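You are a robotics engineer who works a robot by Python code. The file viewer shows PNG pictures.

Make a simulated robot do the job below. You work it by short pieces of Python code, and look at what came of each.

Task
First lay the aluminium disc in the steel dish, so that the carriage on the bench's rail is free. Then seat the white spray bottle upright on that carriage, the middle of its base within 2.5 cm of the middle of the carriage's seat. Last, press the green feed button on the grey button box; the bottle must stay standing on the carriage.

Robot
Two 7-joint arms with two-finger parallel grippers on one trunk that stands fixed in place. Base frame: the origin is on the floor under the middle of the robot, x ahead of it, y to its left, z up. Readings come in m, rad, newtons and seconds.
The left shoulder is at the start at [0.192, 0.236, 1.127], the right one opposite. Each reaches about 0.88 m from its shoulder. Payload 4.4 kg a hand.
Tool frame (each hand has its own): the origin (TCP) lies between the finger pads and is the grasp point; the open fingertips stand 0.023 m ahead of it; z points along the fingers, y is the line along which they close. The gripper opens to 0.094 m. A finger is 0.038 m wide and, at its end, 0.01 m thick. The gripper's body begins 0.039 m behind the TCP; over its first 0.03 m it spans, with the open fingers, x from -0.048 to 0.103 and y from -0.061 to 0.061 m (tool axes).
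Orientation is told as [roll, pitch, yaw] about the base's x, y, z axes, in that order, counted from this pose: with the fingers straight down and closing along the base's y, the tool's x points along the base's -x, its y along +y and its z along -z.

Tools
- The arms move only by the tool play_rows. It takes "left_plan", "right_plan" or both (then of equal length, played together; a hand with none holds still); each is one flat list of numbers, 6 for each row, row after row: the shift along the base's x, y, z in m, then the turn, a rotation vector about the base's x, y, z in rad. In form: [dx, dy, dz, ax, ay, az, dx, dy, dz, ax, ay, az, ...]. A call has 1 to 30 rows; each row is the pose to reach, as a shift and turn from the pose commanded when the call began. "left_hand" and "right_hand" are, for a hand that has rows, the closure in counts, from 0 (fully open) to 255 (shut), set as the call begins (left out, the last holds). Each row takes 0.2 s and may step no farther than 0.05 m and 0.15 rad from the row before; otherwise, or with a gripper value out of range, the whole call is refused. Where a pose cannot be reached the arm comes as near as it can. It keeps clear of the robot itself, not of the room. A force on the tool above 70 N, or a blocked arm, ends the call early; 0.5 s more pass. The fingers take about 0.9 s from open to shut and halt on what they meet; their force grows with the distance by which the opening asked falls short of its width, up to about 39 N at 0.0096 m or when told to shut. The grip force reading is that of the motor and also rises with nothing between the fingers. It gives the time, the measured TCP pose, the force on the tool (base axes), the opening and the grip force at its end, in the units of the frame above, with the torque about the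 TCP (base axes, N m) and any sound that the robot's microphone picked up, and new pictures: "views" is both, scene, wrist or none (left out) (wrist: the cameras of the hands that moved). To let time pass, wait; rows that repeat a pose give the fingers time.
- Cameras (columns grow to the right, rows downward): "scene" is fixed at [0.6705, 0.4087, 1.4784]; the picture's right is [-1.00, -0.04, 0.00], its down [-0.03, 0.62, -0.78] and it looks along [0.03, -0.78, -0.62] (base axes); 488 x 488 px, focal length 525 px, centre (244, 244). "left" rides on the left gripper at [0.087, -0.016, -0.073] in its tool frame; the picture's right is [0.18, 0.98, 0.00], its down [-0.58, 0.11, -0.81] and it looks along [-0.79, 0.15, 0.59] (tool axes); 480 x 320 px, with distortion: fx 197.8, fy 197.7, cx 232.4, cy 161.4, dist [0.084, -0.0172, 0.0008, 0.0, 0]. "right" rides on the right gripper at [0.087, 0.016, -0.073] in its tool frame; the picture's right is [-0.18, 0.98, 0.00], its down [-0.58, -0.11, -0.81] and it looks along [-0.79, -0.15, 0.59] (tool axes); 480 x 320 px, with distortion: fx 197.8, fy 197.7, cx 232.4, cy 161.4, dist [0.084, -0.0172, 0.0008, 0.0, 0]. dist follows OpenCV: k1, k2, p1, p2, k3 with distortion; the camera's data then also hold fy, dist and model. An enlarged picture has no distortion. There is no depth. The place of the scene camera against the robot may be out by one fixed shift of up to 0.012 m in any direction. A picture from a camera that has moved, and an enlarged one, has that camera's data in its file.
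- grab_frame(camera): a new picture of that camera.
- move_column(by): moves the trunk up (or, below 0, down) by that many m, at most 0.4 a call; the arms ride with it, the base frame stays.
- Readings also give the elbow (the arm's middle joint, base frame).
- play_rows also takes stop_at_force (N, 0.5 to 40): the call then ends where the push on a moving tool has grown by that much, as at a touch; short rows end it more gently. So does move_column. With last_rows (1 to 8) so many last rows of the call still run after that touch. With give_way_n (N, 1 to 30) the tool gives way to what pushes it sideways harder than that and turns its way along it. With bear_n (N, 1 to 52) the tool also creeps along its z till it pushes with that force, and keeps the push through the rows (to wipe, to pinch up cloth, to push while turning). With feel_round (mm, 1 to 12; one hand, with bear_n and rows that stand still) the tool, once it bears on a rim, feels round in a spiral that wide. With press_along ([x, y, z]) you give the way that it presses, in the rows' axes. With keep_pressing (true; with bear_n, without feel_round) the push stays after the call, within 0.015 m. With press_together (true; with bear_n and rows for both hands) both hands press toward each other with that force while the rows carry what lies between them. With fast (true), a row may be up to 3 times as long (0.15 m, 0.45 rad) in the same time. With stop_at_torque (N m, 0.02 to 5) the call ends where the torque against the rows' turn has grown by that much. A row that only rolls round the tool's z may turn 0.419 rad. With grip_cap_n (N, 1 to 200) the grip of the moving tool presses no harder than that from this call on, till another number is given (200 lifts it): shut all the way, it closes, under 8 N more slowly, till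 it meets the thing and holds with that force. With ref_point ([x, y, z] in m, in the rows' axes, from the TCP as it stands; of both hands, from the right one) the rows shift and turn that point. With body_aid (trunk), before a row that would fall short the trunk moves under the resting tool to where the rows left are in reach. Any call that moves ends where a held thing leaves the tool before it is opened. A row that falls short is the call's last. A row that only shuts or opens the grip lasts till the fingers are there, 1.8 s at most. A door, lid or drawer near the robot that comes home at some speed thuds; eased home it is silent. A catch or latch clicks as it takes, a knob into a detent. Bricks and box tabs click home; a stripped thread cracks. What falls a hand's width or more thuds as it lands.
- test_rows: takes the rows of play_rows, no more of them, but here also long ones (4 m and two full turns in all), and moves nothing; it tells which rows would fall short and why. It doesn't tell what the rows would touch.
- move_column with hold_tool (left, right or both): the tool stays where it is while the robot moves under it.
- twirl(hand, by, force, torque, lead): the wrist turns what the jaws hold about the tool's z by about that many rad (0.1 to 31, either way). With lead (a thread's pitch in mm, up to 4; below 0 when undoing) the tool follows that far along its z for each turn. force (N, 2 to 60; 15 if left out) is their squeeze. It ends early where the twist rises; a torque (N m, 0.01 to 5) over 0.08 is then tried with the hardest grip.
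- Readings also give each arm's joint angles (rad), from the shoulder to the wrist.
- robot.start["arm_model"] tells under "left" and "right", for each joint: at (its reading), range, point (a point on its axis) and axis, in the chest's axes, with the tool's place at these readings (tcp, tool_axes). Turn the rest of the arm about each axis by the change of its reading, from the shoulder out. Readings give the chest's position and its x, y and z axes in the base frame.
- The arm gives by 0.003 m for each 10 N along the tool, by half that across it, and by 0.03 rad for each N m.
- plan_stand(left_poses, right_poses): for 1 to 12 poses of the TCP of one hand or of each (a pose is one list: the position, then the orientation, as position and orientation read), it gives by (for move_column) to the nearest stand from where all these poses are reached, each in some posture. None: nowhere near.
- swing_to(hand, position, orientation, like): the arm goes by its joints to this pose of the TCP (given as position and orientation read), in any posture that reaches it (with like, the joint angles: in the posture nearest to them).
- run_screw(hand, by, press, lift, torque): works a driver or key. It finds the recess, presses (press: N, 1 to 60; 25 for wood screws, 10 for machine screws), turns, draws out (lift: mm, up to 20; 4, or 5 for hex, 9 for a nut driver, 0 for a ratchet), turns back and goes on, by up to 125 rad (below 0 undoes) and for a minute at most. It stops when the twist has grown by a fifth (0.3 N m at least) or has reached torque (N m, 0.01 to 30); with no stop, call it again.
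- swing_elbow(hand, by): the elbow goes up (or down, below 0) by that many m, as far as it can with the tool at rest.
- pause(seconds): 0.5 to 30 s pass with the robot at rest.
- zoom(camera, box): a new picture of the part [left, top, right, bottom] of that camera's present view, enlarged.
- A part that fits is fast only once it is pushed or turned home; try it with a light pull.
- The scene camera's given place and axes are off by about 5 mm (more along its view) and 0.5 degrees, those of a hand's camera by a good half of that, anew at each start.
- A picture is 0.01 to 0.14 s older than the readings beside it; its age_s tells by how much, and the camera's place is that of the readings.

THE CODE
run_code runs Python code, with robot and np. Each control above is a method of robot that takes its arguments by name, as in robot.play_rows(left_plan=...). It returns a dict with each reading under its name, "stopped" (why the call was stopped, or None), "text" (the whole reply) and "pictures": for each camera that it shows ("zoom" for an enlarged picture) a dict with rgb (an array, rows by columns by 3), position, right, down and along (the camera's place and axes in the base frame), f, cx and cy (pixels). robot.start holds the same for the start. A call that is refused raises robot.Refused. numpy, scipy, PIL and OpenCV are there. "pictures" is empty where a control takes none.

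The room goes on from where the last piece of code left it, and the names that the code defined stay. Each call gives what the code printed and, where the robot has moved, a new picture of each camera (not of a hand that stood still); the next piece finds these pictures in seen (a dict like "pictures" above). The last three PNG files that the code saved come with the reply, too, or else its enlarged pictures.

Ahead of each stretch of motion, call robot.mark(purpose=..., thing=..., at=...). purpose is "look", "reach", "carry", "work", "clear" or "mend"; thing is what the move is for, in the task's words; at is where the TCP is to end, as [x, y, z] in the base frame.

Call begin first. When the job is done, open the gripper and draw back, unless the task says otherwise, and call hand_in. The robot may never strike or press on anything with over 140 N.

Request:
begin()

```text
The code runs in /workdir/runs/start0.
time: 0.0
left_position: [0.4575, 0.0267, 1.0955]
left_orientation: [0.001, 0.0, 0.001]
left_wrist_force: [0.4, -0.2, 0.5]
left_ft_torque: [-0.03, 0.0, -0.02]
left_gripper_width: 0.0938
left_finger_force: 0.0
left_joint angles: [1.876, 0.75, -0.819, 2.267, -1.299, 1.92, -1.175]
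left_elbow: [0.5516, 0.3364, 1.1297]
right_position: [0.4051, -0.5191, 1.0619]
right_orientation: [0.0, 0.0, 0.001]
right_wrist_force: [-0.6, 0.0, 0.1]
right_ft_torque: [-0.01, 0.05, -0.01]
right_gripper_width: 0.0942
right_finger_force: 0.0
right_joint angles: [1.206, 2.56, -1.089, 2.241, 2.152, -1.117, 0.042]
right_elbow: [0.0866, -0.5071, 1.3612]
trunk travel left (down, up): [-0.128, 0.261]
chest position: [0.1438, 0.0003, 1.1203]
chest axes: [[0.9001, 0.0, -0.4358], [0.0, 1.0, 0.0], [0.4358, 0.0, 0.9001]]
at 0 s; pictures: scene, right, left
```

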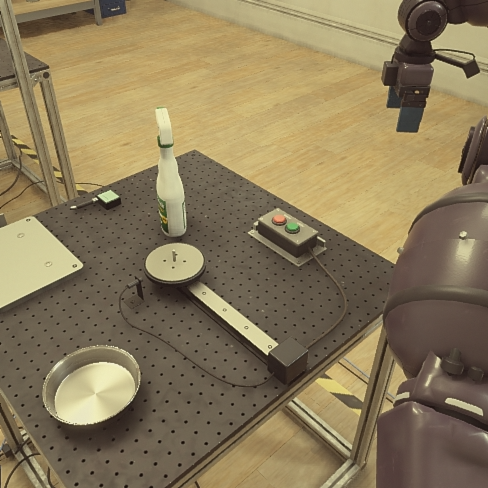

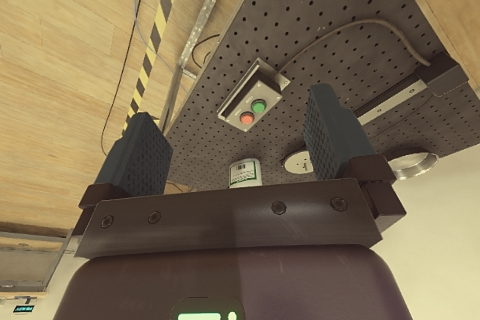

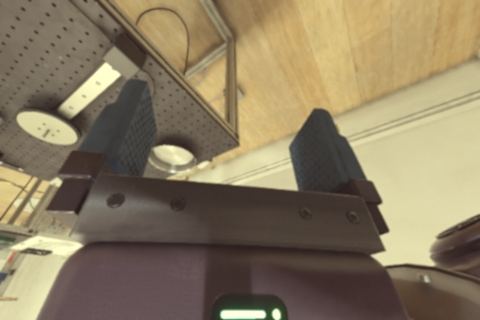

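```python
from PIL import Image
print(robot.start.keys())
for k,p in robot.start['pictures'].items():
    print(k,{a:b for a,b in p.items() if a!='rgb'})
print(robot.start['arm_model'])
z1=robot.zoom(camera='scene',box=[120,215,230,325])
z2=robot.zoom(camera='scene',box=[100,100,250,250])
z3=robot.zoom(camera='scene',box=[0,130,400,488])
print(z1['text'])
```

```text
dict_keys(['stopped', 'text', 'time', 'left_position', 'left_orientation', 'left_wrist_force', 'left_ft_torque', 'left_gripper_width', 'left_finger_force', 'left_joint angles', 'left_elbow', 'right_position', 'right_orientation', 'right_wrist_force', 'right_ft_torque', 'right_gripper_width', 'right_finger_force', 'right_joint angles', 'right_elbow', 'trunk travel left (down, up)', 'chest position', 'chest axes', 'pictures', 'arm_model'])
scene {'position': array([0.6705, 0.4087, 1.4784]), 'right': array([-0.999, -0.044,  0.   ]), 'down': array([-0.0274,  0.6223, -0.7823]), 'along': array([ 0.0344, -0.7816, -0.6229]), 'f': 524.6, 'cx': 244.0, 'cy': 244.0, 'age_s': 0.03}
right {'position': array([ 0.3168, -0.504 ,  1.135 ]), 'right': array([1.834e-01, 9.830e-01, 2.000e-04]), 'down': array([ 0.5824, -0.1088,  0.8056]), 'along': array([ 0.7919, -0.1476, -0.5924]), 'f': 197.8, 'cx': 232.4, 'cy': 161.4, 'fy': 197.7, 'dist': array([ 0.084 , -0.0172,  0.0008,  0.    ,  0.    ]), 'model': 'radial', 'age_s': 0.017}
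left {'position': array([0.3719, 0.0097, 1.1681]), 'right': array([-1.852e-01,  9.827e-01, -5.000e-04]), 'down': array([0.5817, 0.11  , 0.8059]), 'along': array([ 0.792 ,  0.149 , -0.5921]), 'f': 197.8, 'cx': 232.4, 'cy': 161.4, 'fy': 197.7, 'dist': array([ 0.084 , -0.0172,  0.0008,  0.    ,  0.    ]), 'model': 'radial', 'age_s': 0.026}
{'left': {'at': [1.87588, 0.75032, -0.81856, 2.26683, -1.29835, 1.92039, -1.17461], 'range': [[-1.15192, 2.96706], [-0.40143, 2.56563], [-2.56563, 2.56563], [0.03491, 2.51327], [-2.86234, 2.86234], [-2.00713, 2.00713], [-3.00197, 3.00197]], 'point': [[0.02, 0.1708, 0.0], [0.0408, 0.2364, 0.0271], [0.1373, 0.2741, 0.0706], [0.3654, 0.3352, 0.1885], [0.3357, 0.2303, 0.2251], [0.224, 0.0266, 0.2605], [0.2479, 0.0266, 0.211]], 'axis': [[0.0, -0.9553, -0.2955], [-0.3004, -0.2819, 0.9112], [-0.8587, -0.3359, -0.387], [0.503, -0.4083, -0.7618], [0.4756, 0.8667, -0.1505], [0.8304, -0.3859, 0.4019], [-0.4356, 0.0001, 0.9001]], 'slides': [False, False, False, False, False, False, False], 'tcp': [0.2945, 0.0266, 0.1147], 'tool_axes': [[-0.9001, 0.0, -0.4356], [0.0, 1.0, -0.0001], [0.4356, -0.0001, -0.9001]]}, 'right': {'at': [1.20567, 2.56005, -1.08821, 2.24083, 2.15217, -1.11649, 0.04224], 'range': [[-1.15192, 2.96706], [-0.40143, 2.56563], [-2.56563, 2.56563], [0.03491, 2.51327], [-2.86234, 2.86234], [-2.00713, 2.00713], [-3.00197, 3.00197]], 'point': [[0.02, -0.1708, 0.0], [0.0404, -0.2406, 0.0134], [-0.0263, -0.3159, 0.0634], [-0.1565, -0.5068, 0.191], [-0.0449, -0.5287, 0.2085], [0.1899, -0.5198, 0.2075], [0.2139, -0.5198, 0.158]], 'axis': [[0.0, -0.9553, 0.2955], [-0.3571, -0.276, -0.8923], [-0.594, -0.6702, 0.445], [-0.0181, 0.5642, 0.8254], [0.9993, 0.0382, -0.0041], [0.0382, -0.9991, 0.0185], [0.4354, 0.0, -0.9002]], 'slides': [False, False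, False, False, False, False, False], 'tcp': [0.2605, -0.5198, 0.0617], 'tool_axes': [[-0.9002, -0.0002, -0.4354], [-0.0002, 1.0, 0.0], [0.4354, 0.0, -0.9002]]}}
4.44 times; it has an f, cx and cy of its own
at 0 s; pictures: 002_zoom.png, 003_zoom.png, 004_zoom.png
```

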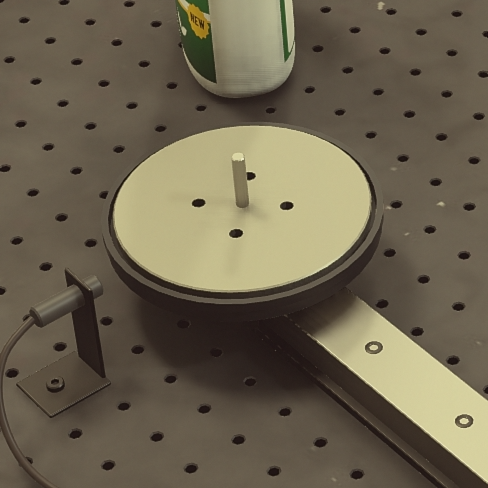

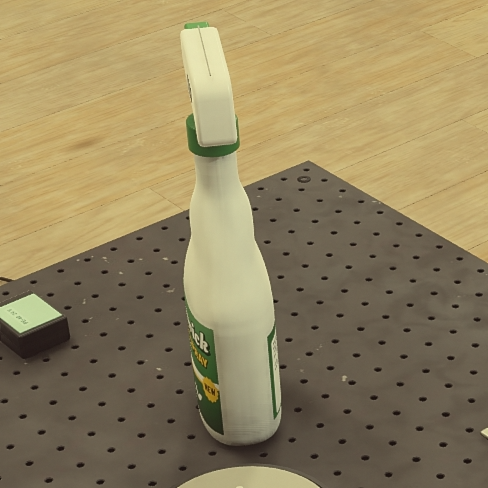

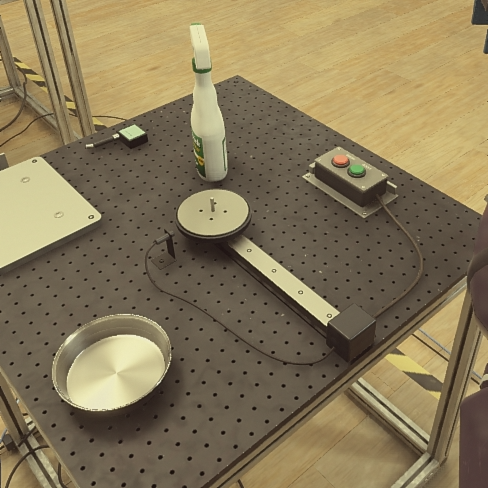

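```python
import cv2
def Z(cam,box,name=None):
    p=robot.zoom(camera=cam,box=box)['pictures']['zoom']
    if name: Image.fromarray(p['rgb']).save(name)
    return p
def ray(p,u,v):
    if 'dist' in p and p.get('dist') is not None and np.any(p['dist']):
        K=np.array([[p['f'],0,p['cx']],[0,p.get('fy',p['f']),p['cy']],[0,0,1]])
        x,y=cv2.undistortPointsIter(np.array([[[u,v]]],float),K,np.array(p['dist'],float),None,None,(3,100,1e-9))[0,0]
    else:
        x=(u-p['cx'])/p['f'];y=(v-p['cy'])/p.get('fy',p['f'])
    d=np.array(p['along'])+x*np.array(p['right'])+y*np.array(p['down'])
    return np.array(p['position']),d/np.linalg.norm(d)
def proj(p,X):
    X=np.atleast_2d(X)-np.array(p['position'])
    x=X@np.array(p['right']);y=X@np.array(p['down']);z=X@np.array(p['along'])
    x=x/z;y=y/z
    if 'dist' in p and p.get('dist') is not None:
        k1,k2,p1,p2,k3=p['dist'];r=x*x+y*y
        s=1+k1*r+k2*r*r+k3*r**3
        x,y=x*s+2*p1*x*y+p2*(r+2*x*x),y*s+p1*(r+2*y*y)+2*p2*x*y
    return np.stack([p['cx']+p['f']*x,p['cy']+p.get('fy',p['f'])*y],-1)
def tri(*obs):
    A=np.zeros((3,3));b=np.zeros(3);R=[]
    for p,u,v in obs:
        o,d=ray(p,u,v);M=np.eye(3)-np.outer(d,d);A+=M;b+=M@o;R.append((o,M))
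    X=np.linalg.solve(A,b)
    return X,[round(float(np.linalg.norm(M@(X-o))),4) for o,M in R]
def onz(p,u,v,z):
    o,d=ray(p,u,v);return o+d*(z-o[2])/d[2]
np.set_printoptions(precision=4,suppress=True)
S0=robot.start['pictures']
zs_disc=z1['pictures']['zoom'];zs_bot=z2['pictures']['zoom']
zl_disc=Z('left',[5,85,95,165],'a.png')
zr_box=Z('right',[210,50,300,140],'b.png')
zr_bot=Z('right',[220,125,320,205],'c.png')
for q in (zl_disc,zr_box,zr_bot): print(q['rgb'].shape,{a:b for a,b in q.items() if a!='rgb'})
```

```text
(320, 480, 3) {'position': array([0.3719, 0.0097, 1.1681]), 'right': array([-0.1852,  0.9827, -0.0005]), 'down': array([0.5817, 0.11  , 0.8059]), 'along': array([ 0.792 ,  0.149 , -0.5921]), 'f': 823.6, 'cx': 955.3, 'cy': 305.7, 'age_s': 0.026}
(320, 480, 3) {'position': array([ 0.3168, -0.504 ,  1.135 ]), 'right': array([0.1834, 0.983 , 0.0002]), 'down': array([ 0.5824, -0.1088,  0.8056]), 'along': array([ 0.7919, -0.1476, -0.5924]), 'f': 722.1, 'cx': 158.5, 'cy': 397.4, 'age_s': 0.017}
(320, 480, 3) {'position': array([ 0.3168, -0.504 ,  1.135 ]), 'right': array([0.1834, 0.983 , 0.0002]), 'down': array([ 0.5824, -0.1088,  0.8056]), 'along': array([ 0.7919, -0.1476, -0.5924]), 'f': 793.9, 'cx': 91.6, 'cy': 145.7, 'age_s': 0.017}
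at 0 s; pictures: a.png, b.png, c.png
```

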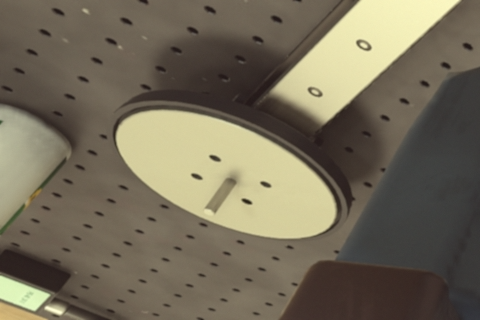

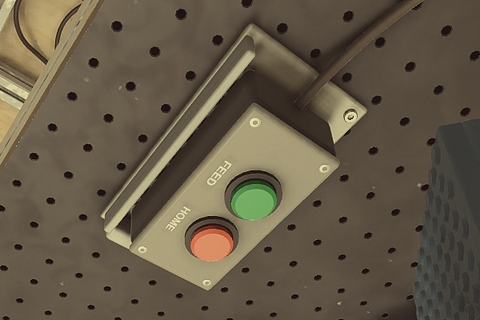

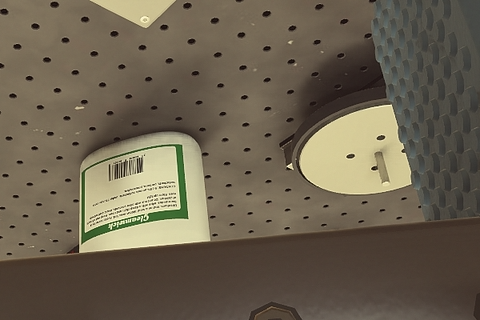

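```python
print('stem top',tri((zs_disc,238,156),(zl_disc,208.5,212),(zr_bot,386,184)))
print('stem base',tri((zs_disc,242.5,204),(zl_disc,231,180),(zr_bot,378,153)))
zs_box=Z('scene',[245,195,330,280],'a.png')
zs_dish=Z('scene',[35,330,150,445],'b.png')
zs_top=Z('scene',[125,100,205,180],'c.png')
```

```text
stem top (array([ 0.8396, -0.3842,  0.8152]), [0.01, 0.0038, 0.0066])
stem base (array([ 0.8396, -0.3843,  0.7871]), [0.0102, 0.0038, 0.0067])
at 0 s; pictures: a.png, b.png, c.png
```

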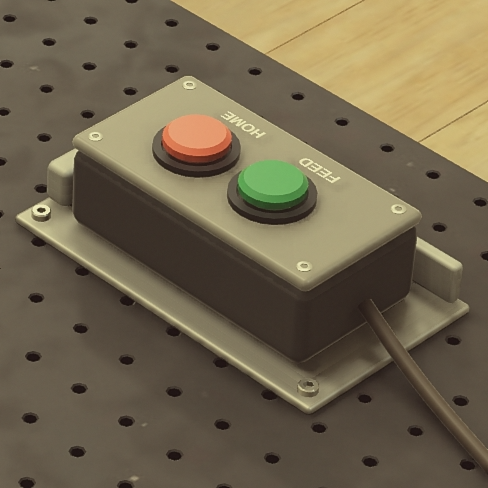

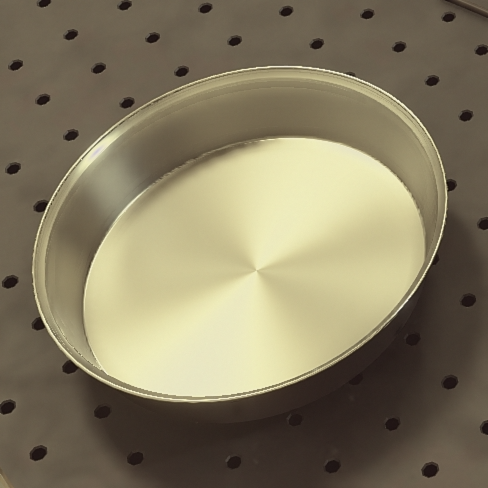

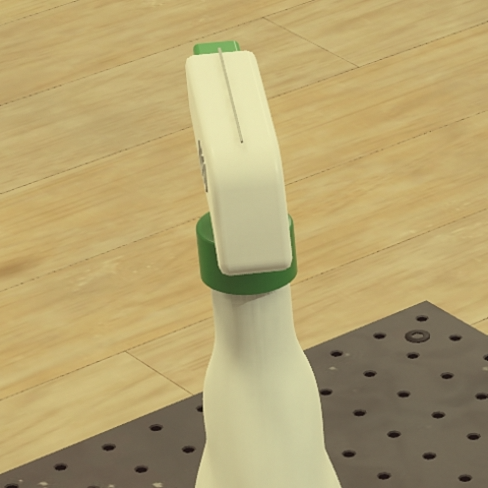

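```python
print('stem top LR',tri((zl_disc,208.5,212),(zr_bot,386,184)))
print('stem base LR',tri((zl_disc,231,180),(zr_bot,378,153)))
for n,a,b in [('green',(273,181),(253.5,202.5)),('red',(197,134),(212,245)),('s1',(398.5,209),(255,122.5)),('s2',(304,266.5),(324,169)),('s3',(95.5,136),(207,282.5)),('s4',(189.5,85),(142.5,249.5)),('b',(308,385),(350,117))]:
    print(n,tri((zs_box,*a),(zr_box,*b)))
zl_dish=Z('left',[135,125,215,190],'a.png')
zr_dish=Z('right',[350,35,480,190],'b.png')
zl_rail=Z('left',[45,15,155,125],'c.png')
```

```text
stem top LR (array([ 0.8342, -0.3809,  0.8136]), [0.0009, 0.0009])
stem base LR (array([ 0.8336, -0.3809,  0.7859]), [0.0009, 0.0009])
green (array([ 0.6004, -0.5028,  0.797 ]), [0.0076, 0.0076])
red (array([ 0.6289, -0.531 ,  0.7969]), [0.0079, 0.0079])
s1 (array([ 0.5528, -0.4976,  0.7901]), [0.0073, 0.0073])
s2 (array([ 0.5897, -0.4612,  0.7898]), [0.0073, 0.0073])
s3 (array([ 0.6683, -0.5389,  0.7889]), [0.0078, 0.0078])
s4 (array([ 0.6316, -0.5758,  0.7886]), [0.0077, 0.0077])
b (array([ 0.586 , -0.4408,  0.7503]), [0.0075, 0.0075])
at 0 s; pictures: a.png, b.png, c.png
```

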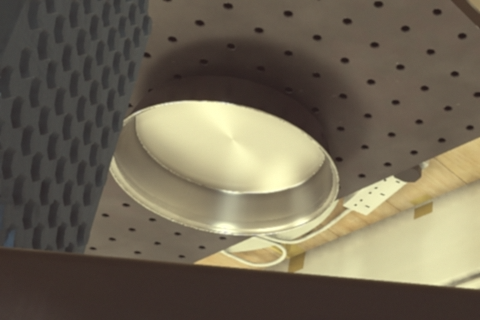

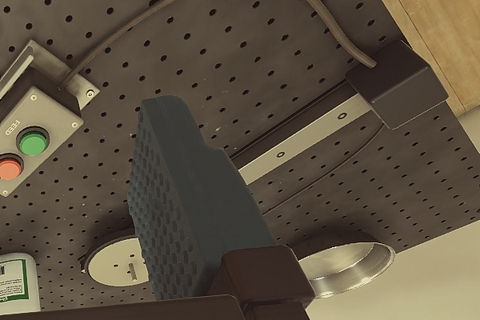

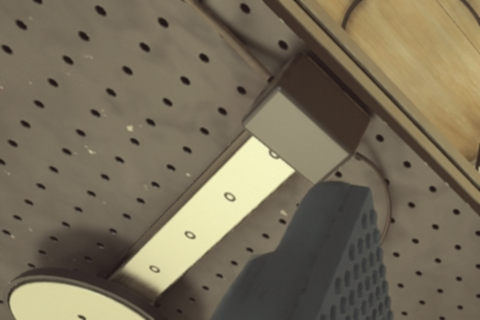

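```python
zs_rail=Z('scene',[215,290,315,390],'a.png')
zr_rail=Z('right',[365,45,475,125],'b.png')
zs_bb=Z('scene',[135,165,215,245],'c.png')
```

```text
at 0 s; pictures: a.png, b.png, c.png
```

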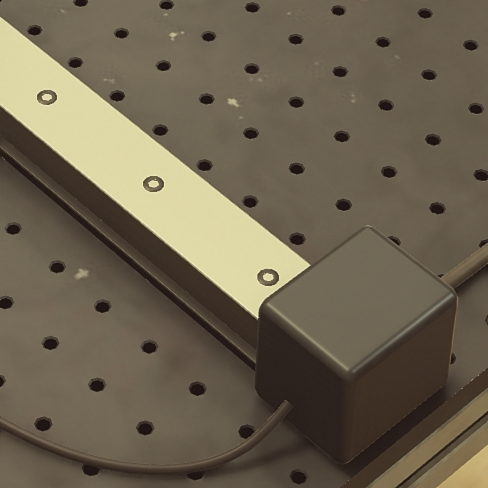

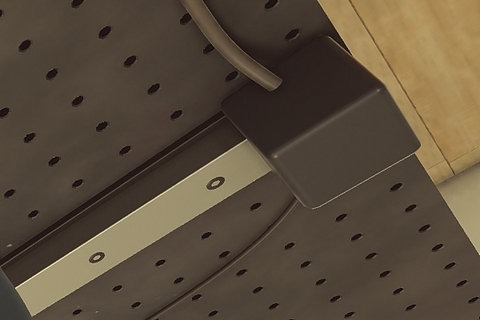

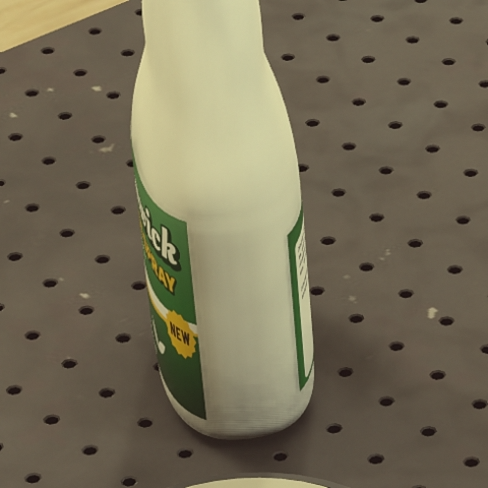

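```python
from scipy.optimize import least_squares
from scipy.spatial.transform import Rotation as Rot
def R_of(o): # tool axes as columns
    return Rot.from_euler('xyz',o).as_matrix()@np.diag([-1.,1,-1])
for q in (zs_disc,zs_bot,zs_box,zs_dish,zs_top,zs_rail,zs_bb,S0['scene']): q['cam']='scene'
for q in (zl_disc,zl_dish,zl_rail,S0['left']): q['cam']='left'
for q in (zr_box,zr_bot,zr_dish,zr_rail,S0['right']): q['cam']='right'
def corr(p,c):
    q=dict(p);A=np.array([p['right'],p['down'],p['along']]).T
    q['position']=p['position']+A@c[:3]
    B=A@Rot.from_rotvec(c[3:]).as_matrix()
    q['right'],q['down'],q['along']=B.T
    return q
OBS={
'stem_top':[(zs_disc,238,156),(zl_disc,208.5,212),(zr_bot,386,184)],
'stem_base':[(zs_disc,242.5,204),(zl_disc,231,180),(zr_bot,378,153)],
'r1':[(zs_disc,374,347),(zl_disc,315.3,91.7),(zl_rail,154,268.5)],
'r2':[(zs_disc,464,421),(zs_rail,47,97),(zl_disc,364,45),(zl_rail,190,235)],
'r3':[(zs_rail,153.5,183.7),(zl_rail,230,197),(zr_rail,96.5,257.5)],
'r4':[(zs_rail,268,277),(zl_rail,274.5,153),(zr_rail,215.5,183)],
'dishc':[(zs_dish,256.5,270),(zl_dish,231,139)],
}
for n,a,b in [('green',(273,181),(253.5,202.5)),('red',(197,134),(212,245)),('s1',(398.5,209),(255,122.5)),('s2',(304,266.5),(324,169)),('s3',(95.5,136),(207,282.5)),('s4',(189.5,85),(142.5,249.5)),('b',(308,385),(350,117))]:
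    OBS[n]=[(zs_box,*a),(zr_box,*b)]
CAMS=['scene','left','right']
def BA(OBS,same=[['r1','r2','r3','r4'],['s1','s2','s3','s4'],['green','red']],verbose=True):
    names=list(OBS)
    x0=np.concatenate([np.zeros(18)]+[tri(*OBS[n])[0] for n in names])
    sig=np.array([.008]*3+[.007]*3+([.0025]*3+[.005]*3)*2)
    def f(x):
        r=list(x[:18]/sig);P={n:x[18+3*i:21+3*i] for i,n in enumerate(names)}
        for n in names:
            for p,u,v in OBS[n]:
                k=CAMS.index(p['cam']);q=corr(p,x[6*k:6*k+6])
                r+=list((proj(q,P[n])[0]-[u,v])/(p['f']*(0.0005 if k==0 else 0.0012)))
        for g in same:
            for n in g[1:]: r.append((P[n][2]-P[g[0]][2])/0.0002)
        return np.array(r)
    s=least_squares(f,x0);x=s.x
    cov=np.linalg.inv(s.jac.T@s.jac);sd=np.sqrt(np.diag(cov))
    C={c:x[6*k:6*k+6] for k,c in enumerate(CAMS)};P={n:x[18+3*i:21+3*i] for i,n in enumerate(names)}
    if verbose:
        print('cost',s.cost,C)
        for i,n in enumerate(names):print(n,P[n],sd[18+3*i:21+3*i])
    return C,P
C,P=BA(OBS)
cc=lambda p:corr(p,C[p['cam']])
```

```text
cost 3.144636833610146 {'scene': array([ 0.0051,  0.0089, -0.0001, -0.0018,  0.003 , -0.0045]), 'left': array([-0.0004,  0.0004,  0.0008, -0.0019,  0.0004,  0.0013]), 'right': array([-0.0004,  0.0004, -0.0008, -0.0033, -0.0005,  0.    ])}
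stem_top [ 0.8362 -0.3811  0.8141] [0.0042 0.0029 0.0038]
stem_base [ 0.8362 -0.3813  0.7861] [0.0043 0.003  0.0041]
r1 [ 0.7707 -0.316   0.7625] [0.0039 0.0028 0.0041]
r2 [ 0.7282 -0.2734  0.7625] [0.0036 0.0026 0.0041]
r3 [ 0.6857 -0.2309  0.7626] [0.0033 0.0024 0.0041]
r4 [ 0.6429 -0.1886  0.7626] [0.0031 0.0024 0.0041]
dishc [ 0.9245 -0.0874  0.7503] [0.0048 0.003  0.0041]
green [ 0.597  -0.5     0.7932] [0.0031 0.003  0.0039]
red [ 0.6253 -0.5282  0.7932] [0.0033 0.0032 0.0039]
s1 [ 0.5496 -0.4949  0.7855] [0.0028 0.0029 0.004 ]
s2 [ 0.5865 -0.4583  0.7856] [0.003  0.0028 0.004 ]
s3 [ 0.6644 -0.5361  0.7855] [0.0035 0.0033 0.004 ]
s4 [ 0.6276 -0.5729  0.7855] [0.0033 0.0035 0.004 ]
b [ 0.5828 -0.4377  0.7459] [0.003  0.0028 0.0042]
at 0 s; pictures: none, as the robot has not moved
```

```python
def circ(p,pts,z):
    X=np.array([onz(p,u,v,z)[:2] for u,v in pts])
    A=np.c_[2*X,np.ones(len(X))];s=np.linalg.lstsq(A,(X**2).sum(1),rcond=None)[0]
    r=np.sqrt(s[2]+s[:2]@s[:2]);return s[:2],round(r,4),round(float(np.std(np.linalg.norm(X-s[:2],axis=1))),5)
hs=[(35,30),(75.5,62.5),(117.5,96),(160.5,130),(205,165.5),(250.5,202),(297.5,239)]
for z in (.73,.74,.75):
    X=np.array([onz(cc(zs_rail),u,v,z) for u,v in hs]);print(z,np.linalg.norm(X[-1]-X[0])/6,X[-1]-X[0])
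disc=[(113,208),(242,126),(371,200),(245,291),(140,257),(340,255),(150,152),(330,145)]
print('disc',circ(cc(zs_disc),disc,.786))
print('seat',circ(cc(zs_disc),[(102,215),(383,205),(245,303),(270,122.5)],.786))
rim=[(33,275),(275,66),(447,195),(200,401),(100,140),(400,110),(380,330),(80,370)]
riml=[(338,185),(250,235),(180,100),(112,165),(300,135),(160,214)]
for z in (.77,.775,.78,.785,.79): print(z,circ(cc(zs_dish),rim,z),circ(cc(zl_dish),riml,z))
bot=[(84,310),(280,138),(425,235),(130,205),(380,165),(200,157)]
botl=[(136,120),(250,193),(324,160),(175,168),(300,184)]
for z in (.74,.745,.75): print(z,circ(cc(zs_dish),bot,z),circ(cc(zl_dish),botl,z),onz(cc(zs_dish),256.5,270,z))
def topview(p,z,x0,x1,y0,y1,res=0.001):
    xs=np.arange(x1,x0,-res);ys=np.arange(y1,y0,-res)
    X,Y=np.meshgrid(xs,ys,indexing='ij');uv=proj(p,np.c_[X.ravel(),Y.ravel(),np.full(X.size,z)]).reshape(*X.shape,2).astype(np.float32)
    return cv2.remap(p['rgb'],uv[...,0],uv[...,1],cv2.INTER_CUBIC)
Image.fromarray(topview(cc(S0['scene']),.74,.3,1.3,-1.0,.15)).save('a.png')
```

```text
0.73 0.025371160760176634 [-0.1079  0.1074  0.    ]
0.74 0.02502901179363819 [-0.1064  0.106  -0.    ]
0.75 0.024686862827099806 [-0.1049  0.1045  0.    ]
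disc (array([ 0.8364, -0.3814]), np.float64(0.0576), 0.00136)
seat (array([ 0.8356, -0.3782]), np.float64(0.063), 0.00013)
0.77 (array([ 0.9284, -0.0941]), np.float64(0.0759), 0.00082) (array([ 0.9388, -0.0888]), np.float64(0.0759), 0.0016)
0.775 (array([ 0.9265, -0.0904]), np.float64(0.0753), 0.00081) (array([ 0.9317, -0.0876]), np.float64(0.0749), 0.00158)
0.78 (array([ 0.9246, -0.0868]), np.float64(0.0748), 0.00081) (array([ 0.9246, -0.0864]), np.float64(0.074), 0.00156)
0.785 (array([ 0.9227, -0.0832]), np.float64(0.0743), 0.0008) (array([ 0.9175, -0.0851]), np.float64(0.073), 0.00154)
0.79 (array([ 0.9209, -0.0796]), np.float64(0.0737), 0.00079) (array([ 0.9104, -0.0839]), np.float64(0.0721), 0.00152)
0.74 (array([ 0.9282, -0.0943]), np.float64(0.0644), 0.00032) (array([ 0.9365, -0.087 ]), np.float64(0.0648), 0.00154) [ 0.9282 -0.0947  0.74  ]
0.745 (array([ 0.9264, -0.0909]), np.float64(0.0639), 0.00032) (array([ 0.9299, -0.0859]), np.float64(0.0641), 0.00152) [ 0.9264 -0.0912  0.745 ]
0.75 (array([ 0.9246, -0.0874]), np.float64(0.0635), 0.00032) (array([ 0.9233, -0.0847]), np.float64(0.0633), 0.0015) [ 0.9246 -0.0877  0.75  ]
at 0 s; pictures: a.png
```

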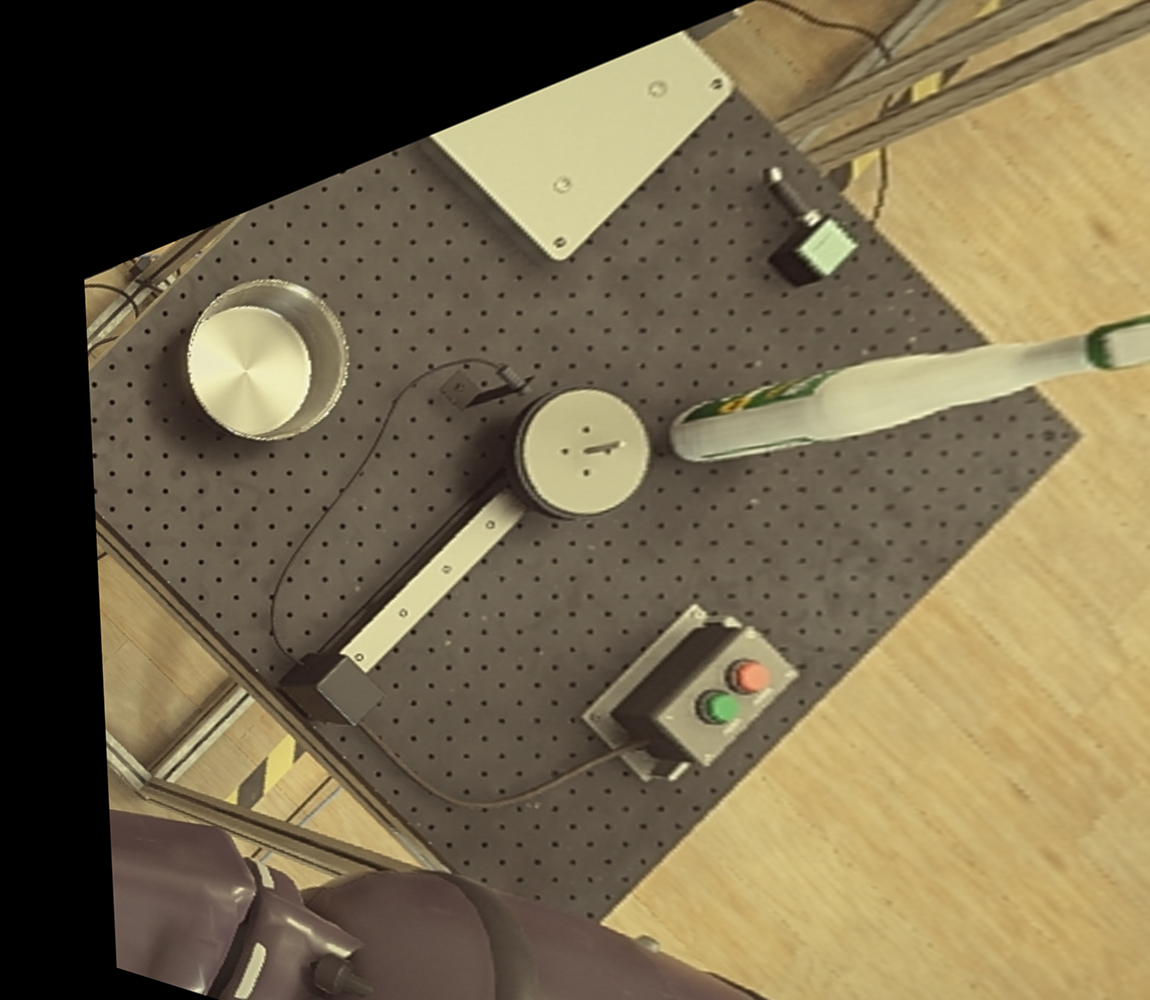

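```python
# bottle silhouettes as vertical planes
def az(p,u,v):
    o,d=ray(cc(p),u,v);return o[:2],d[:2]/np.linalg.norm(d[:2])
def isect(a,b):
    t=np.linalg.solve(np.c_[a[1],-b[1]],b[0]-a[0]);return a[0]+t[0]*a[1]
sL,sR=az(zs_bb,146,290),az(zs_bb,310,290)
rL,rR=az(zr_bot,79.5,220),az(zr_bot,208,215)
cs=[isect(a,b) for a in (sL,sR) for b in (rL,rR)];print(cs,np.mean(cs,0))
bc=np.mean(cs,0)
def atxy(p,u,v,xy):
    o,d=ray(cc(p),u,v);t=((xy-o[:2])@d[:2])/(d[:2]@d[:2]);return o+t*d
for n,uv in [('collarL',(200,268)),('collarR',(298,268)),('nozzle',(216,42)),('top rear',(243,146)),('rear low',(254,273)),('rl',(218,268)),('rr',(291,262))]:
    print(n,atxy(zs_top,*uv,bc))
for z in (1.0,1.02,1.04):
    a=onz(cc(zs_top),219.5,49,z);b=onz(cc(zs_top),242,143,z);print(a,b,np.degrees(np.arctan2(*(a-b)[1::-1])))
for poses in ([[.836,-.381,.812,0,0,0]],[[.925,-.087,.78,0,0,0]],[[.925,-.087,.78,0,0,-.5]],[[bc[0],bc[1],1.0,0,0,-1.4]],[[bc[0],bc[1],1.08,0,0,-1.4]],[[.597,-.5,.81,0,0,-.78]],
  [[.836,-.381,.812,0,0,0],[.925,-.087,.78,0,0,0],[bc[0],bc[1],1.0,0,0,-1.4],[bc[0],bc[1],1.08,0,0,-1.4],[.597,-.5,.81,0,0,-.78]]):
    print(poses,robot.plan_stand(right_poses=[[float(a) for a in q] for q in poses])['text'])
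```

```text
[array([ 0.9159, -0.6274]), array([ 0.8885, -0.5134]), array([ 0.8472, -0.6133]), array([ 0.8293, -0.5124])] [ 0.8702 -0.5666]
collarL [ 0.8859 -0.5631  0.9501]
collarR [ 0.8534 -0.5698  0.9474]
nozzle [ 0.8733 -0.566   1.031 ]
top rear [ 0.8679 -0.5671  0.9938]
rear low [ 0.8683 -0.567   0.9466]
rl [ 0.88   -0.5645  0.9495]
rr [ 0.8556 -0.5695  0.9499]
[ 0.8857 -0.6292  1.    ] [ 0.8659 -0.5565  1.    ] -74.78794174805252
[ 0.8764 -0.585   1.02  ] [ 0.8574 -0.5154  1.02  ] -74.78794174805266
[ 0.867  -0.5407  1.04  ] [ 0.8489 -0.4742  1.04  ] -74.78794174805267
[[0.836, -0.381, 0.812, 0, 0, 0]] by: -0.1
[[0.925, -0.087, 0.78, 0, 0, 0]] by: None
[[0.925, -0.087, 0.78, 0, 0, -0.5]] by: None
[[np.float64(0.8702162665107896), np.float64(-0.5666313179361402), 1.0, 0, 0, -1.4]] by: None
[[np.float64(0.8702162665107896), np.float64(-0.5666313179361402), 1.08, 0, 0, -1.4]] by: None
[[0.597, -0.5, 0.81, 0, 0, -0.78]] by: 0.0
[[0.836, -0.381, 0.812, 0, 0, 0], [0.925, -0.087, 0.78, 0, 0, 0], [np.float64(0.8702162665107896), np.float64(-0.5666313179361402), 1.0, 0, 0, -1.4], [np.float64(0.8702162665107896), np.float64(-0.5666313179361402), 1.08, 0, 0, -1.4], [0.597, -0.5, 0.81, 0, 0, -0.78]] by: None
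at 0 s; pictures: scene
```

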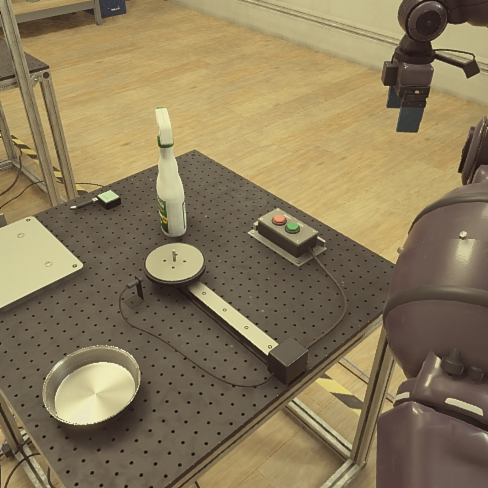

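```python
AM=robot.start['arm_model']
def fk(q,hand='right',cp=None,ca=None):
    m=AM[hand];cp=np.array(robot.start['chest position'] if cp is None else cp);ca=np.array(robot.start['chest axes'] if ca is None else ca).T
    R=np.eye(3);t=np.zeros(3);pts=[]
    for i in range(7):
        p=np.array(m['point'][i]);a=np.array(m['axis'][i]);a=a/np.linalg.norm(a)
        pts.append(R@p+t)
        Ri=Rot.from_rotvec(a*(q[i]-m['at'][i])).as_matrix()
        t=t+R@(p-Ri@p);R=R@Ri
    tcp=R@np.array(m['tcp'])+t;Rt=R@np.array(m['tool_axes']).T
    return cp+ca@tcp,ca@Rt,np.array([cp+ca@p for p in pts])
t,R,pts=fk(robot.start['right_joint angles']);print(t,R,pts,np.linalg.norm(np.diff(pts,axis=0),axis=1))
print(fk(robot.start['left_joint angles'],'left'))
def ps(*poses): return robot.plan_stand(right_poses=[[float(a) for a in q] for q in poses])['text']
for tilt in (15,25,35,45,55):
    p=-np.radians(tilt)
    print(tilt,'disc',ps([.836,-.381,.812,0,p,-.2]),'dish',ps([.925,-.087,.775,0,p,.2]),ps([.925,-.087,.775,0,p,0]),ps([.925,-.087,.85,0,p,.2]))
for tilt in (30,45,60,75,90):
  for yaw in (-30,-45,-60,-75):
    p=-np.radians(tilt);y=np.radians(yaw)
    print(tilt,yaw,ps([.87,-.567,.88,0,p,y]),ps([.87,-.567,.96,0,p,y]),ps([.836,-.381,.92,0,p,y]))
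```

```text
[ 0.4049 -0.5195  1.0621] [[-1.     -0.0002 -0.0012]
 [-0.0002  1.      0.0002]
 [ 0.0012  0.0003 -1.    ]] [[ 0.1618 -0.1705  1.1116]
 [ 0.186  -0.2403  1.1148]
 [ 0.1477 -0.3156  1.1888]
 [ 0.0861 -0.5065  1.3604]
 [ 0.1942 -0.5285  1.3274]
 [ 0.4051 -0.5196  1.2241]
 [ 0.405  -0.5196  1.1691]] [0.0739 0.1123 0.264  0.1151 0.235  0.055 ]
(array([0.4588, 0.0267, 1.0951]), array([[-1.    ,  0.0006,  0.0002],
       [ 0.0007,  1.    , -0.0003],
       [-0.0002, -0.0003, -1.    ]]), array([[0.1618, 0.1711, 1.1116],
       [0.1923, 0.2367, 1.1269],
       [0.2982, 0.2744, 1.124 ],
       [0.5549, 0.3354, 1.1307],
       [0.544 , 0.2305, 1.1766],
       [0.4588, 0.0268, 1.257 ],
       [0.4588, 0.0268, 1.2021]]))
15 disc by: -0.1 dish by: -0.1 by: -0.1 by: -0.1
25 disc by: -0.1 dish by: -0.1 by: -0.1 by: -0.1
35 disc by: -0.1 dish by: -0.1 by: -0.1 by: -0.1
45 disc by: 0.0 dish by: -0.1 by: -0.1 by: -0.1
55 disc by: 0.0 dish by: -0.1 by: -0.1 by: -0.1
30 -30 by: -0.1 by: -0.1 by: -0.1
30 -45 by: -0.1 by: -0.1 by: -0.1
30 -60 by: -0.1 by: -0.1 by: -0.1
30 -75 by: -0.1 by: -0.1 by: -0.1
45 -30 by: -0.1 by: -0.1 by: 0.0
45 -45 by: -0.1 by: -0.1 by: 0.0
45 -60 by: -0.1 by: -0.1 by: -0.1
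45 -75 by: -0.1 by: -0.1 by: -0.1
60 -30 by: -0.1 by: -0.1 by: 0.0
60 -45 by: -0.1 by: -0.1 by: 0.0
60 -60 by: -0.1 by: -0.1 by: -0.1
60 -75 by: -0.1 by: -0.1 by: -0.1
75 -30 by: -0.1 by: -0.1 by: 0.0
75 -45 by: -0.1 by: -0.1 by: 0.0
75 -60 by: -0.1 by: -0.1 by: -0.1
75 -75 by: -0.1 by: -0.1 by: -0.1
90 -30 by: -0.1 by: -0.1 by: 0.0
90 -45 by: -0.1 by: -0.1 by: 0.0
90 -60 by: -0.1 by: -0.1 by: -0.1
90 -75 by: -0.1 by: -0.1 by: -0.1
at 0 s; pictures: scene
```

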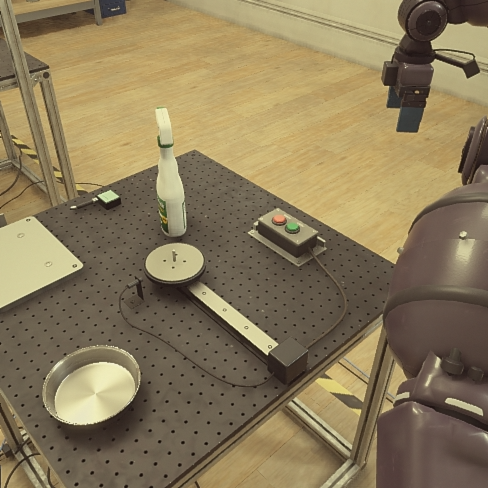

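```python
robot.mark(purpose='reach',thing='aluminium disc',at=[0.832,-0.380,0.817])
r=robot.move_column(by=-0.11)
print(r['text'])
```

```text
time: 1.9
left_position: [0.4723, 0.027, 0.9635]
left_orientation: [-0.002, 0.091, 0.002]
left_wrist_force: [-0.3, -0.2, -1.0]
left_ft_torque: [-0.04, -0.01, 0.01]
left_gripper_width: 0.0938
left_finger_force: 0.1
left_joint angles: [2.142, 0.681, -0.733, 2.391, -1.203, 2.011, -0.901]
left_elbow: [0.6388, 0.2861, 0.9533]
right_position: [0.4353, -0.5185, 0.8927]
right_orientation: [0.0, 0.267, -0.001]
right_wrist_force: [0.6, -0.5, 0.0]
right_ft_torque: [0.01, 0.0, 0.02]
right_gripper_width: 0.0942
right_finger_force: 0.0
right_joint angles: [1.887, 2.56, -1.382, 2.292, 1.941, -1.44, 0.171]
right_elbow: [0.1538, -0.5484, 1.1727]
trunk travel left (down, up): [-0.018, 0.371]
chest position: [0.221, 0.0005, 1.0094]
chest axes: [[0.6765, -0.0001, -0.7365], [0.0, 1.0, 0.0], [0.7365, 0.0, 0.6765]]
the left hand was carried 0.014 m aside
the right hand was carried 0.03 m aside
at 2 s; pictures: scene, right, left
```

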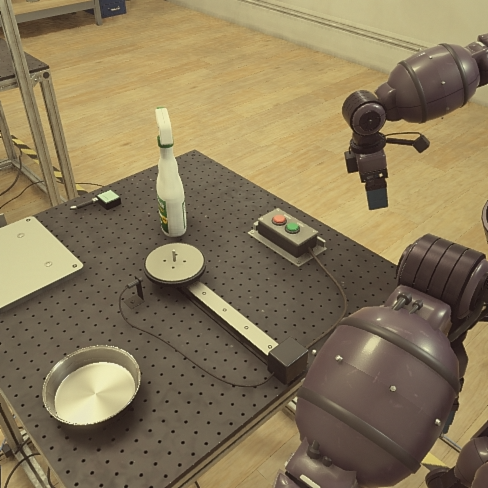

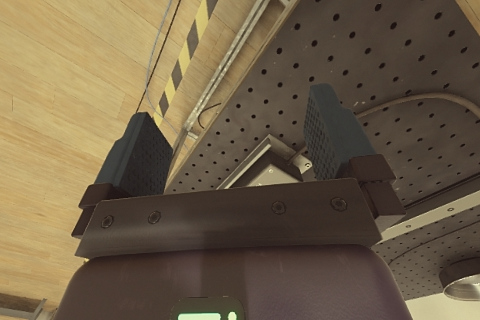

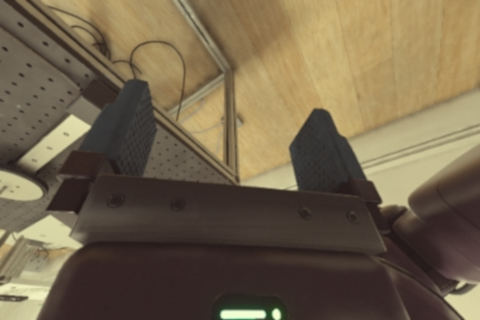

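```python
from scipy.spatial.transform import Slerp
from scipy.interpolate import PchipInterpolator
last=r
HIST=[]
def keep():
    for k,v in seen.items(): v['cam']=k
    HIST.append(dict(seen))
def cur(): return np.array(last['right_position']),R_of(last['right_orientation'])
def rows_direct(wps):
    p0,R0=cur();out=[]
    for p,o in wps: out+=list(np.array(p)-p0)+list(Rot.from_matrix(R_of(o)@R0.T).as_rotvec())
    return [float(a) for a in out]
def rows_path(wps,step=0.035,astep=0.1,ease=True,nmin=2):
    W=np.vstack([np.zeros(6),np.array(rows_direct(wps)).reshape(-1,6)])
    d=np.diff(W,axis=0);s=np.r_[0,np.cumsum(np.maximum(np.linalg.norm(d[:,:3],axis=1)/step,np.linalg.norm(d[:,3:],axis=1)/astep)+1e-6)]
    f=PchipInterpolator(s,W);n=max(nmin,int(np.ceil(s[-1]*(1.25 if ease else 1))))
    t=np.arange(1,n+1)/n
    if ease: t=0.5*t+0.5*(3*t*t-2*t**3)
    out=f(t*s[-1]);assert n<=30,n
    return [float(a) for a in out.ravel()]
def show(r):
    print({k:r[k] for k in ('stopped','time','right_position','right_orientation','right_wrist_force','right_ft_torque','right_gripper_width','right_finger_force','right_joint angles','right_elbow','chest position')})
    print([l for l in r['text'].split('\n') if not l.startswith(('left_','right_','time','chest','trunk'))])
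def go(wps,step=0.035,astep=0.1,ease=True,nmin=2,**kw):
    global last
    last=robot.play_rows(right_plan=rows_path(wps,step,astep,ease,nmin),**kw);show(last);return last
def test(wps): print(robot.test_rows(right_plan=rows_direct(wps))['text'])
keep()
for tilt in (.26,.35,.45):
    print(tilt)
    test([([.62,-.44,.92],[0,-.1,-.1]),([.81,-.376,.875],[0,-tilt,-.2]),([.832,-.38,.817],[0,-tilt,-.2]),([.832,-.38,.87],[0,-tilt,-.2]),([.92,-.088,.86],[0,-tilt,.2]),([.92,-.088,.78],[0,-tilt,.2])])
zf=Z('scene',[330,120,440,230],'a.png')
```

```text
0.26
every row is in reach
0.35
every row is in reach
0.45
every row is in reach
at 2 s; pictures: scene, a.png
```

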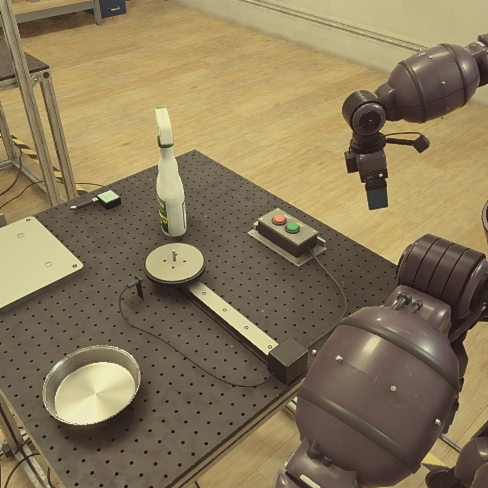

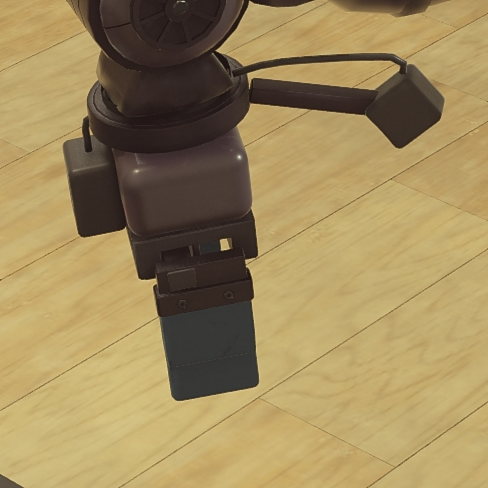

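```python
robot.mark(purpose='reach',thing='aluminium disc',at=[0.834,-0.381,0.817])
go([([.62,-.44,.91],[0,-.03,-.1]),([.822,-.378,.87],[0,-.26,-.2])],step=0.04,right_hand=120)
```

```text
{'stopped': None, 'time': 5.2, 'right_position': [0.8216, -0.3798, 0.868], 'right_orientation': [0.001, -0.258, -0.2], 'right_wrist_force': [0.3, -0.9, -0.4], 'right_ft_torque': [0.02, 0.0, 0.0], 'right_gripper_width': 0.0493, 'right_finger_force': 0.0, 'right_joint angles': [1.974, 1.548, -1.07, 1.672, 1.438, -1.403, 0.831], 'right_elbow': [0.482, -0.5461, 1.0206], 'chest position': [0.2214, 0.0004, 1.009]}
["right joints allow a turn about the tool's z of: [2.094, -3.84]"]
at 5 s; pictures: scene, right
```

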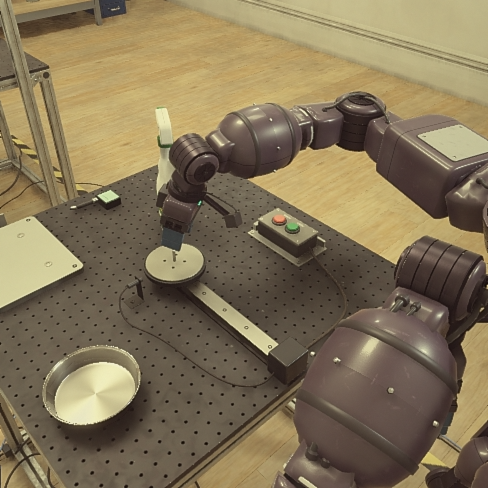

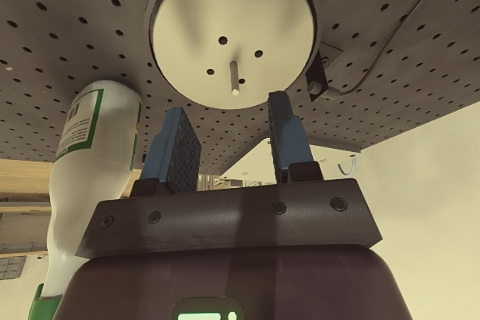

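```python
keep()
def Z(cam,box,name=None):
    p=robot.zoom(camera=cam,box=box)['pictures']['zoom'];p['cam']=cam
    if name: Image.fromarray(p['rgb']).save(name)
    return p
zr2=Z('right',[190,25,280,105],'a.png')
zs2=Z('scene',[135,205,216,286],'b.png')
zr2b=Z('right',[130,0,330,130],'c.png')
print(proj(cc(zr2),[P['stem_top'],P['stem_base']]))
p0,R0=cur();w=last['right_gripper_width']/2
cor=np.array([p0+R0@[sx*.019,sy*(w+t),.023] for sy in (1,-1) for t in (0,.01) for sx in (1,-1)])
print(proj(cc(zs2),cor));print(proj(cc(zr2b),cor))
```

```text
[[240.021  263.1115]
 [232.0117 146.5959]]
[[281.9657 265.0486]
 [169.5361 222.9843]
 [271.3689 284.5669]
 [158.0855 242.1649]
 [331.9341 173.0114]
 [223.5326 132.537 ]
 [341.6317 155.1493]
 [234.0124 114.9828]]
[[337.8248 208.4363]
 [342.0663 321.5075]
 [382.7914 201.3001]
 [377.3394 317.1269]
 [132.751  240.9815]
 [178.547  341.8152]
 [ 94.232  247.0945]
 [147.3383 345.6911]]
at 5 s; pictures: a.png, b.png, c.png
```

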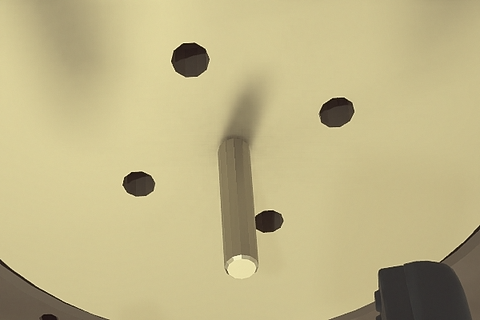

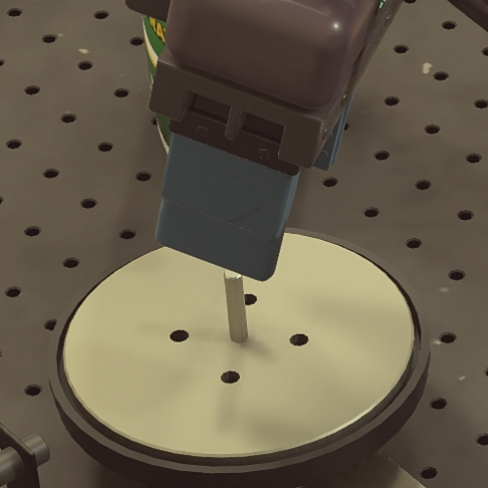

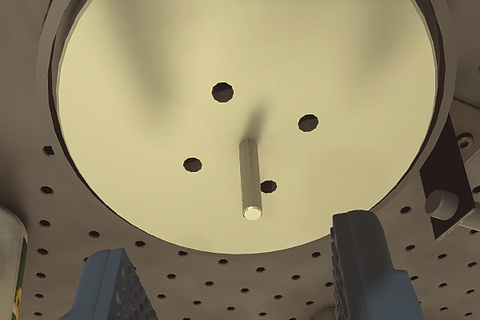

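```python
OBS['stem_top'].append((zr2,241,267.5));OBS['stem_base'].append((zr2,234,148))
OBS['h1']=[(zr2,190.5,59.7),(zs2,299,339.7),(zl_disc,215,158.5)]
OBS['h2']=[(zr2,336.7,112),(zs2,230,377),(zl_disc,265.7,184.3)]
OBS['h3']=[(zr2,268,221),(zs2,179,335.7),(zl_disc,247,201.5)]
OBS['h4']=[(zr2,138.7,184),(zs2,248.5,299.3),(zl_disc,196.7,176.5)]
SAME=[['r1','r2','r3','r4'],['s1','s2','s3','s4'],['green','red'],['h1','h2','h3','h4','stem_base']]
C,P=BA(OBS,SAME)
print(R0.T@(P['stem_top']-p0))
print(circ(cc(zr2b),[(56,90),(70,15),(85,180),(150,234),(240,254),(320,238),(400,180),(437,80),(420,10)],P['h1'][2]))
```

```text
cost 4.218548794276702 {'scene': array([ 0.0061,  0.0079, -0.0001, -0.0019,  0.0028, -0.0038]), 'left': array([-0.0005,  0.0007,  0.0006, -0.0025,  0.0001,  0.0011]), 'right': array([-0.0004,  0.0001, -0.0009, -0.0051,  0.0018,  0.0009])}
stem_top [ 0.8351 -0.3803  0.8161] [0.0023 0.0021 0.0026]
stem_base [ 0.835  -0.3801  0.7882] [0.0023 0.0021 0.0028]
r1 [ 0.7698 -0.3154  0.7644] [0.0023 0.0021 0.0028]
r2 [ 0.7274 -0.2728  0.7644] [0.0022 0.002  0.0028]
r3 [ 0.685  -0.2304  0.7644] [0.0021 0.002  0.0028]
r4 [ 0.6423 -0.1881  0.7644] [0.0021 0.002  0.0028]
dishc [ 0.9236 -0.0875  0.7519] [0.0026 0.0022 0.003 ]
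green [ 0.5963 -0.499   0.7949] [0.0021 0.0021 0.0028]
red [ 0.6246 -0.5271  0.7949] [0.0022 0.0022 0.0028]
s1 [ 0.5491 -0.494   0.7873] [0.0021 0.0021 0.0028]
s2 [ 0.5859 -0.4574  0.7873] [0.0021 0.0021 0.0028]
s3 [ 0.6636 -0.5349  0.7873] [0.0022 0.0022 0.0028]
s4 [ 0.6269 -0.5716  0.7873] [0.0022 0.0022 0.0028]
b [ 0.5823 -0.4369  0.7477] [0.0021 0.0021 0.0029]
h1 [ 0.8152 -0.3802  0.7882] [0.0022 0.0021 0.0027]
h2 [ 0.8352 -0.3601  0.7882] [0.0023 0.002  0.0027]
h3 [ 0.8553 -0.3802  0.7882] [0.0024 0.0021 0.0027]
h4 [ 0.8352 -0.4003  0.7882] [0.0023 0.0022 0.0028]
[0.0003 0.0022 0.0536]
(array([ 0.8345, -0.3802]), np.float64(0.0581), 0.00042)
at 5 s; pictures: none, as the robot has not moved
```

```python
robot.mark(purpose='reach',thing='aluminium disc',at=[0.832,-0.3797,0.819])
go([([.832,-.3797,.819],[0,-.26,-.2])],step=0.015)
```

```text
{'stopped': None, 'time': 6.5, 'right_position': [0.8312, -0.3788, 0.8184], 'right_orientation': [0.001, -0.258, -0.2], 'right_wrist_force': [-0.2, -0.7, 0.3], 'right_ft_torque': [0.0, -0.02, 0.0], 'right_gripper_width': 0.0493, 'right_finger_force': 0.0, 'right_joint angles': [1.902, 1.501, -1.087, 1.632, 1.388, -1.325, 0.833], 'right_elbow': [0.4902, -0.5381, 1.0001], 'chest position': [0.2211, 0.0005, 1.01]}
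["right joints allow a turn about the tool's z of: [2.094, -3.84]"]
at 7 s; pictures: scene, right
```

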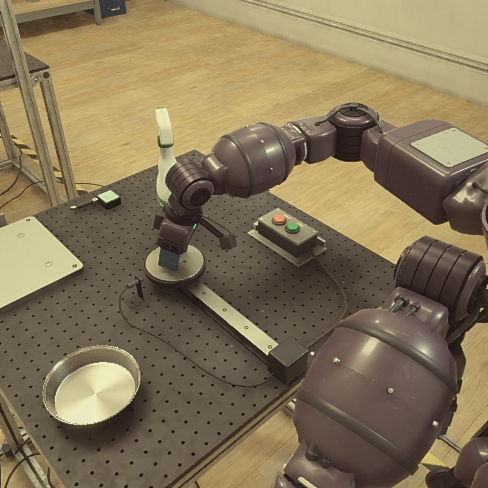

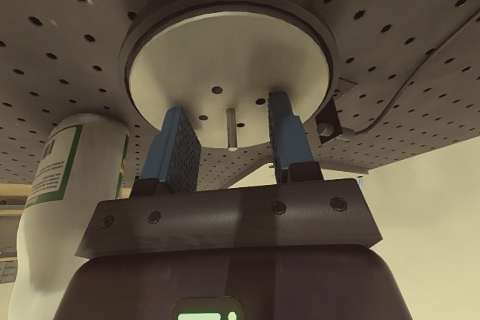

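```python
keep()
zr3b=Z('right',[0,95,170,260],'a.png')
zr3=Z('right',[100,0,360,175],'b.png')
robot.mark(purpose='reach',thing='aluminium disc',at=[0.8312,-0.3788,0.8184])
last=robot.play_rows(right_plan=[0,0,0,0,0,0],right_hand=255);show(last)
```

```text
{'stopped': None, 'time': 7.9, 'right_position': [0.8312, -0.3788, 0.8184], 'right_orientation': [0.001, -0.258, -0.2], 'right_wrist_force': [0.2, 0.6, -0.4], 'right_ft_torque': [-0.05, 0.0, -0.04], 'right_gripper_width': 0.0055, 'right_finger_force': 39.0, 'right_joint angles': [1.902, 1.501, -1.087, 1.632, 1.388, -1.323, 0.833], 'right_elbow': [0.4902, -0.5381, 1.0001], 'chest position': [0.2211, 0.0005, 1.01]}
["right joints allow a turn about the tool's z of: [2.094, -3.84]"]
at 8 s; pictures: scene, right, a.png, b.png
```

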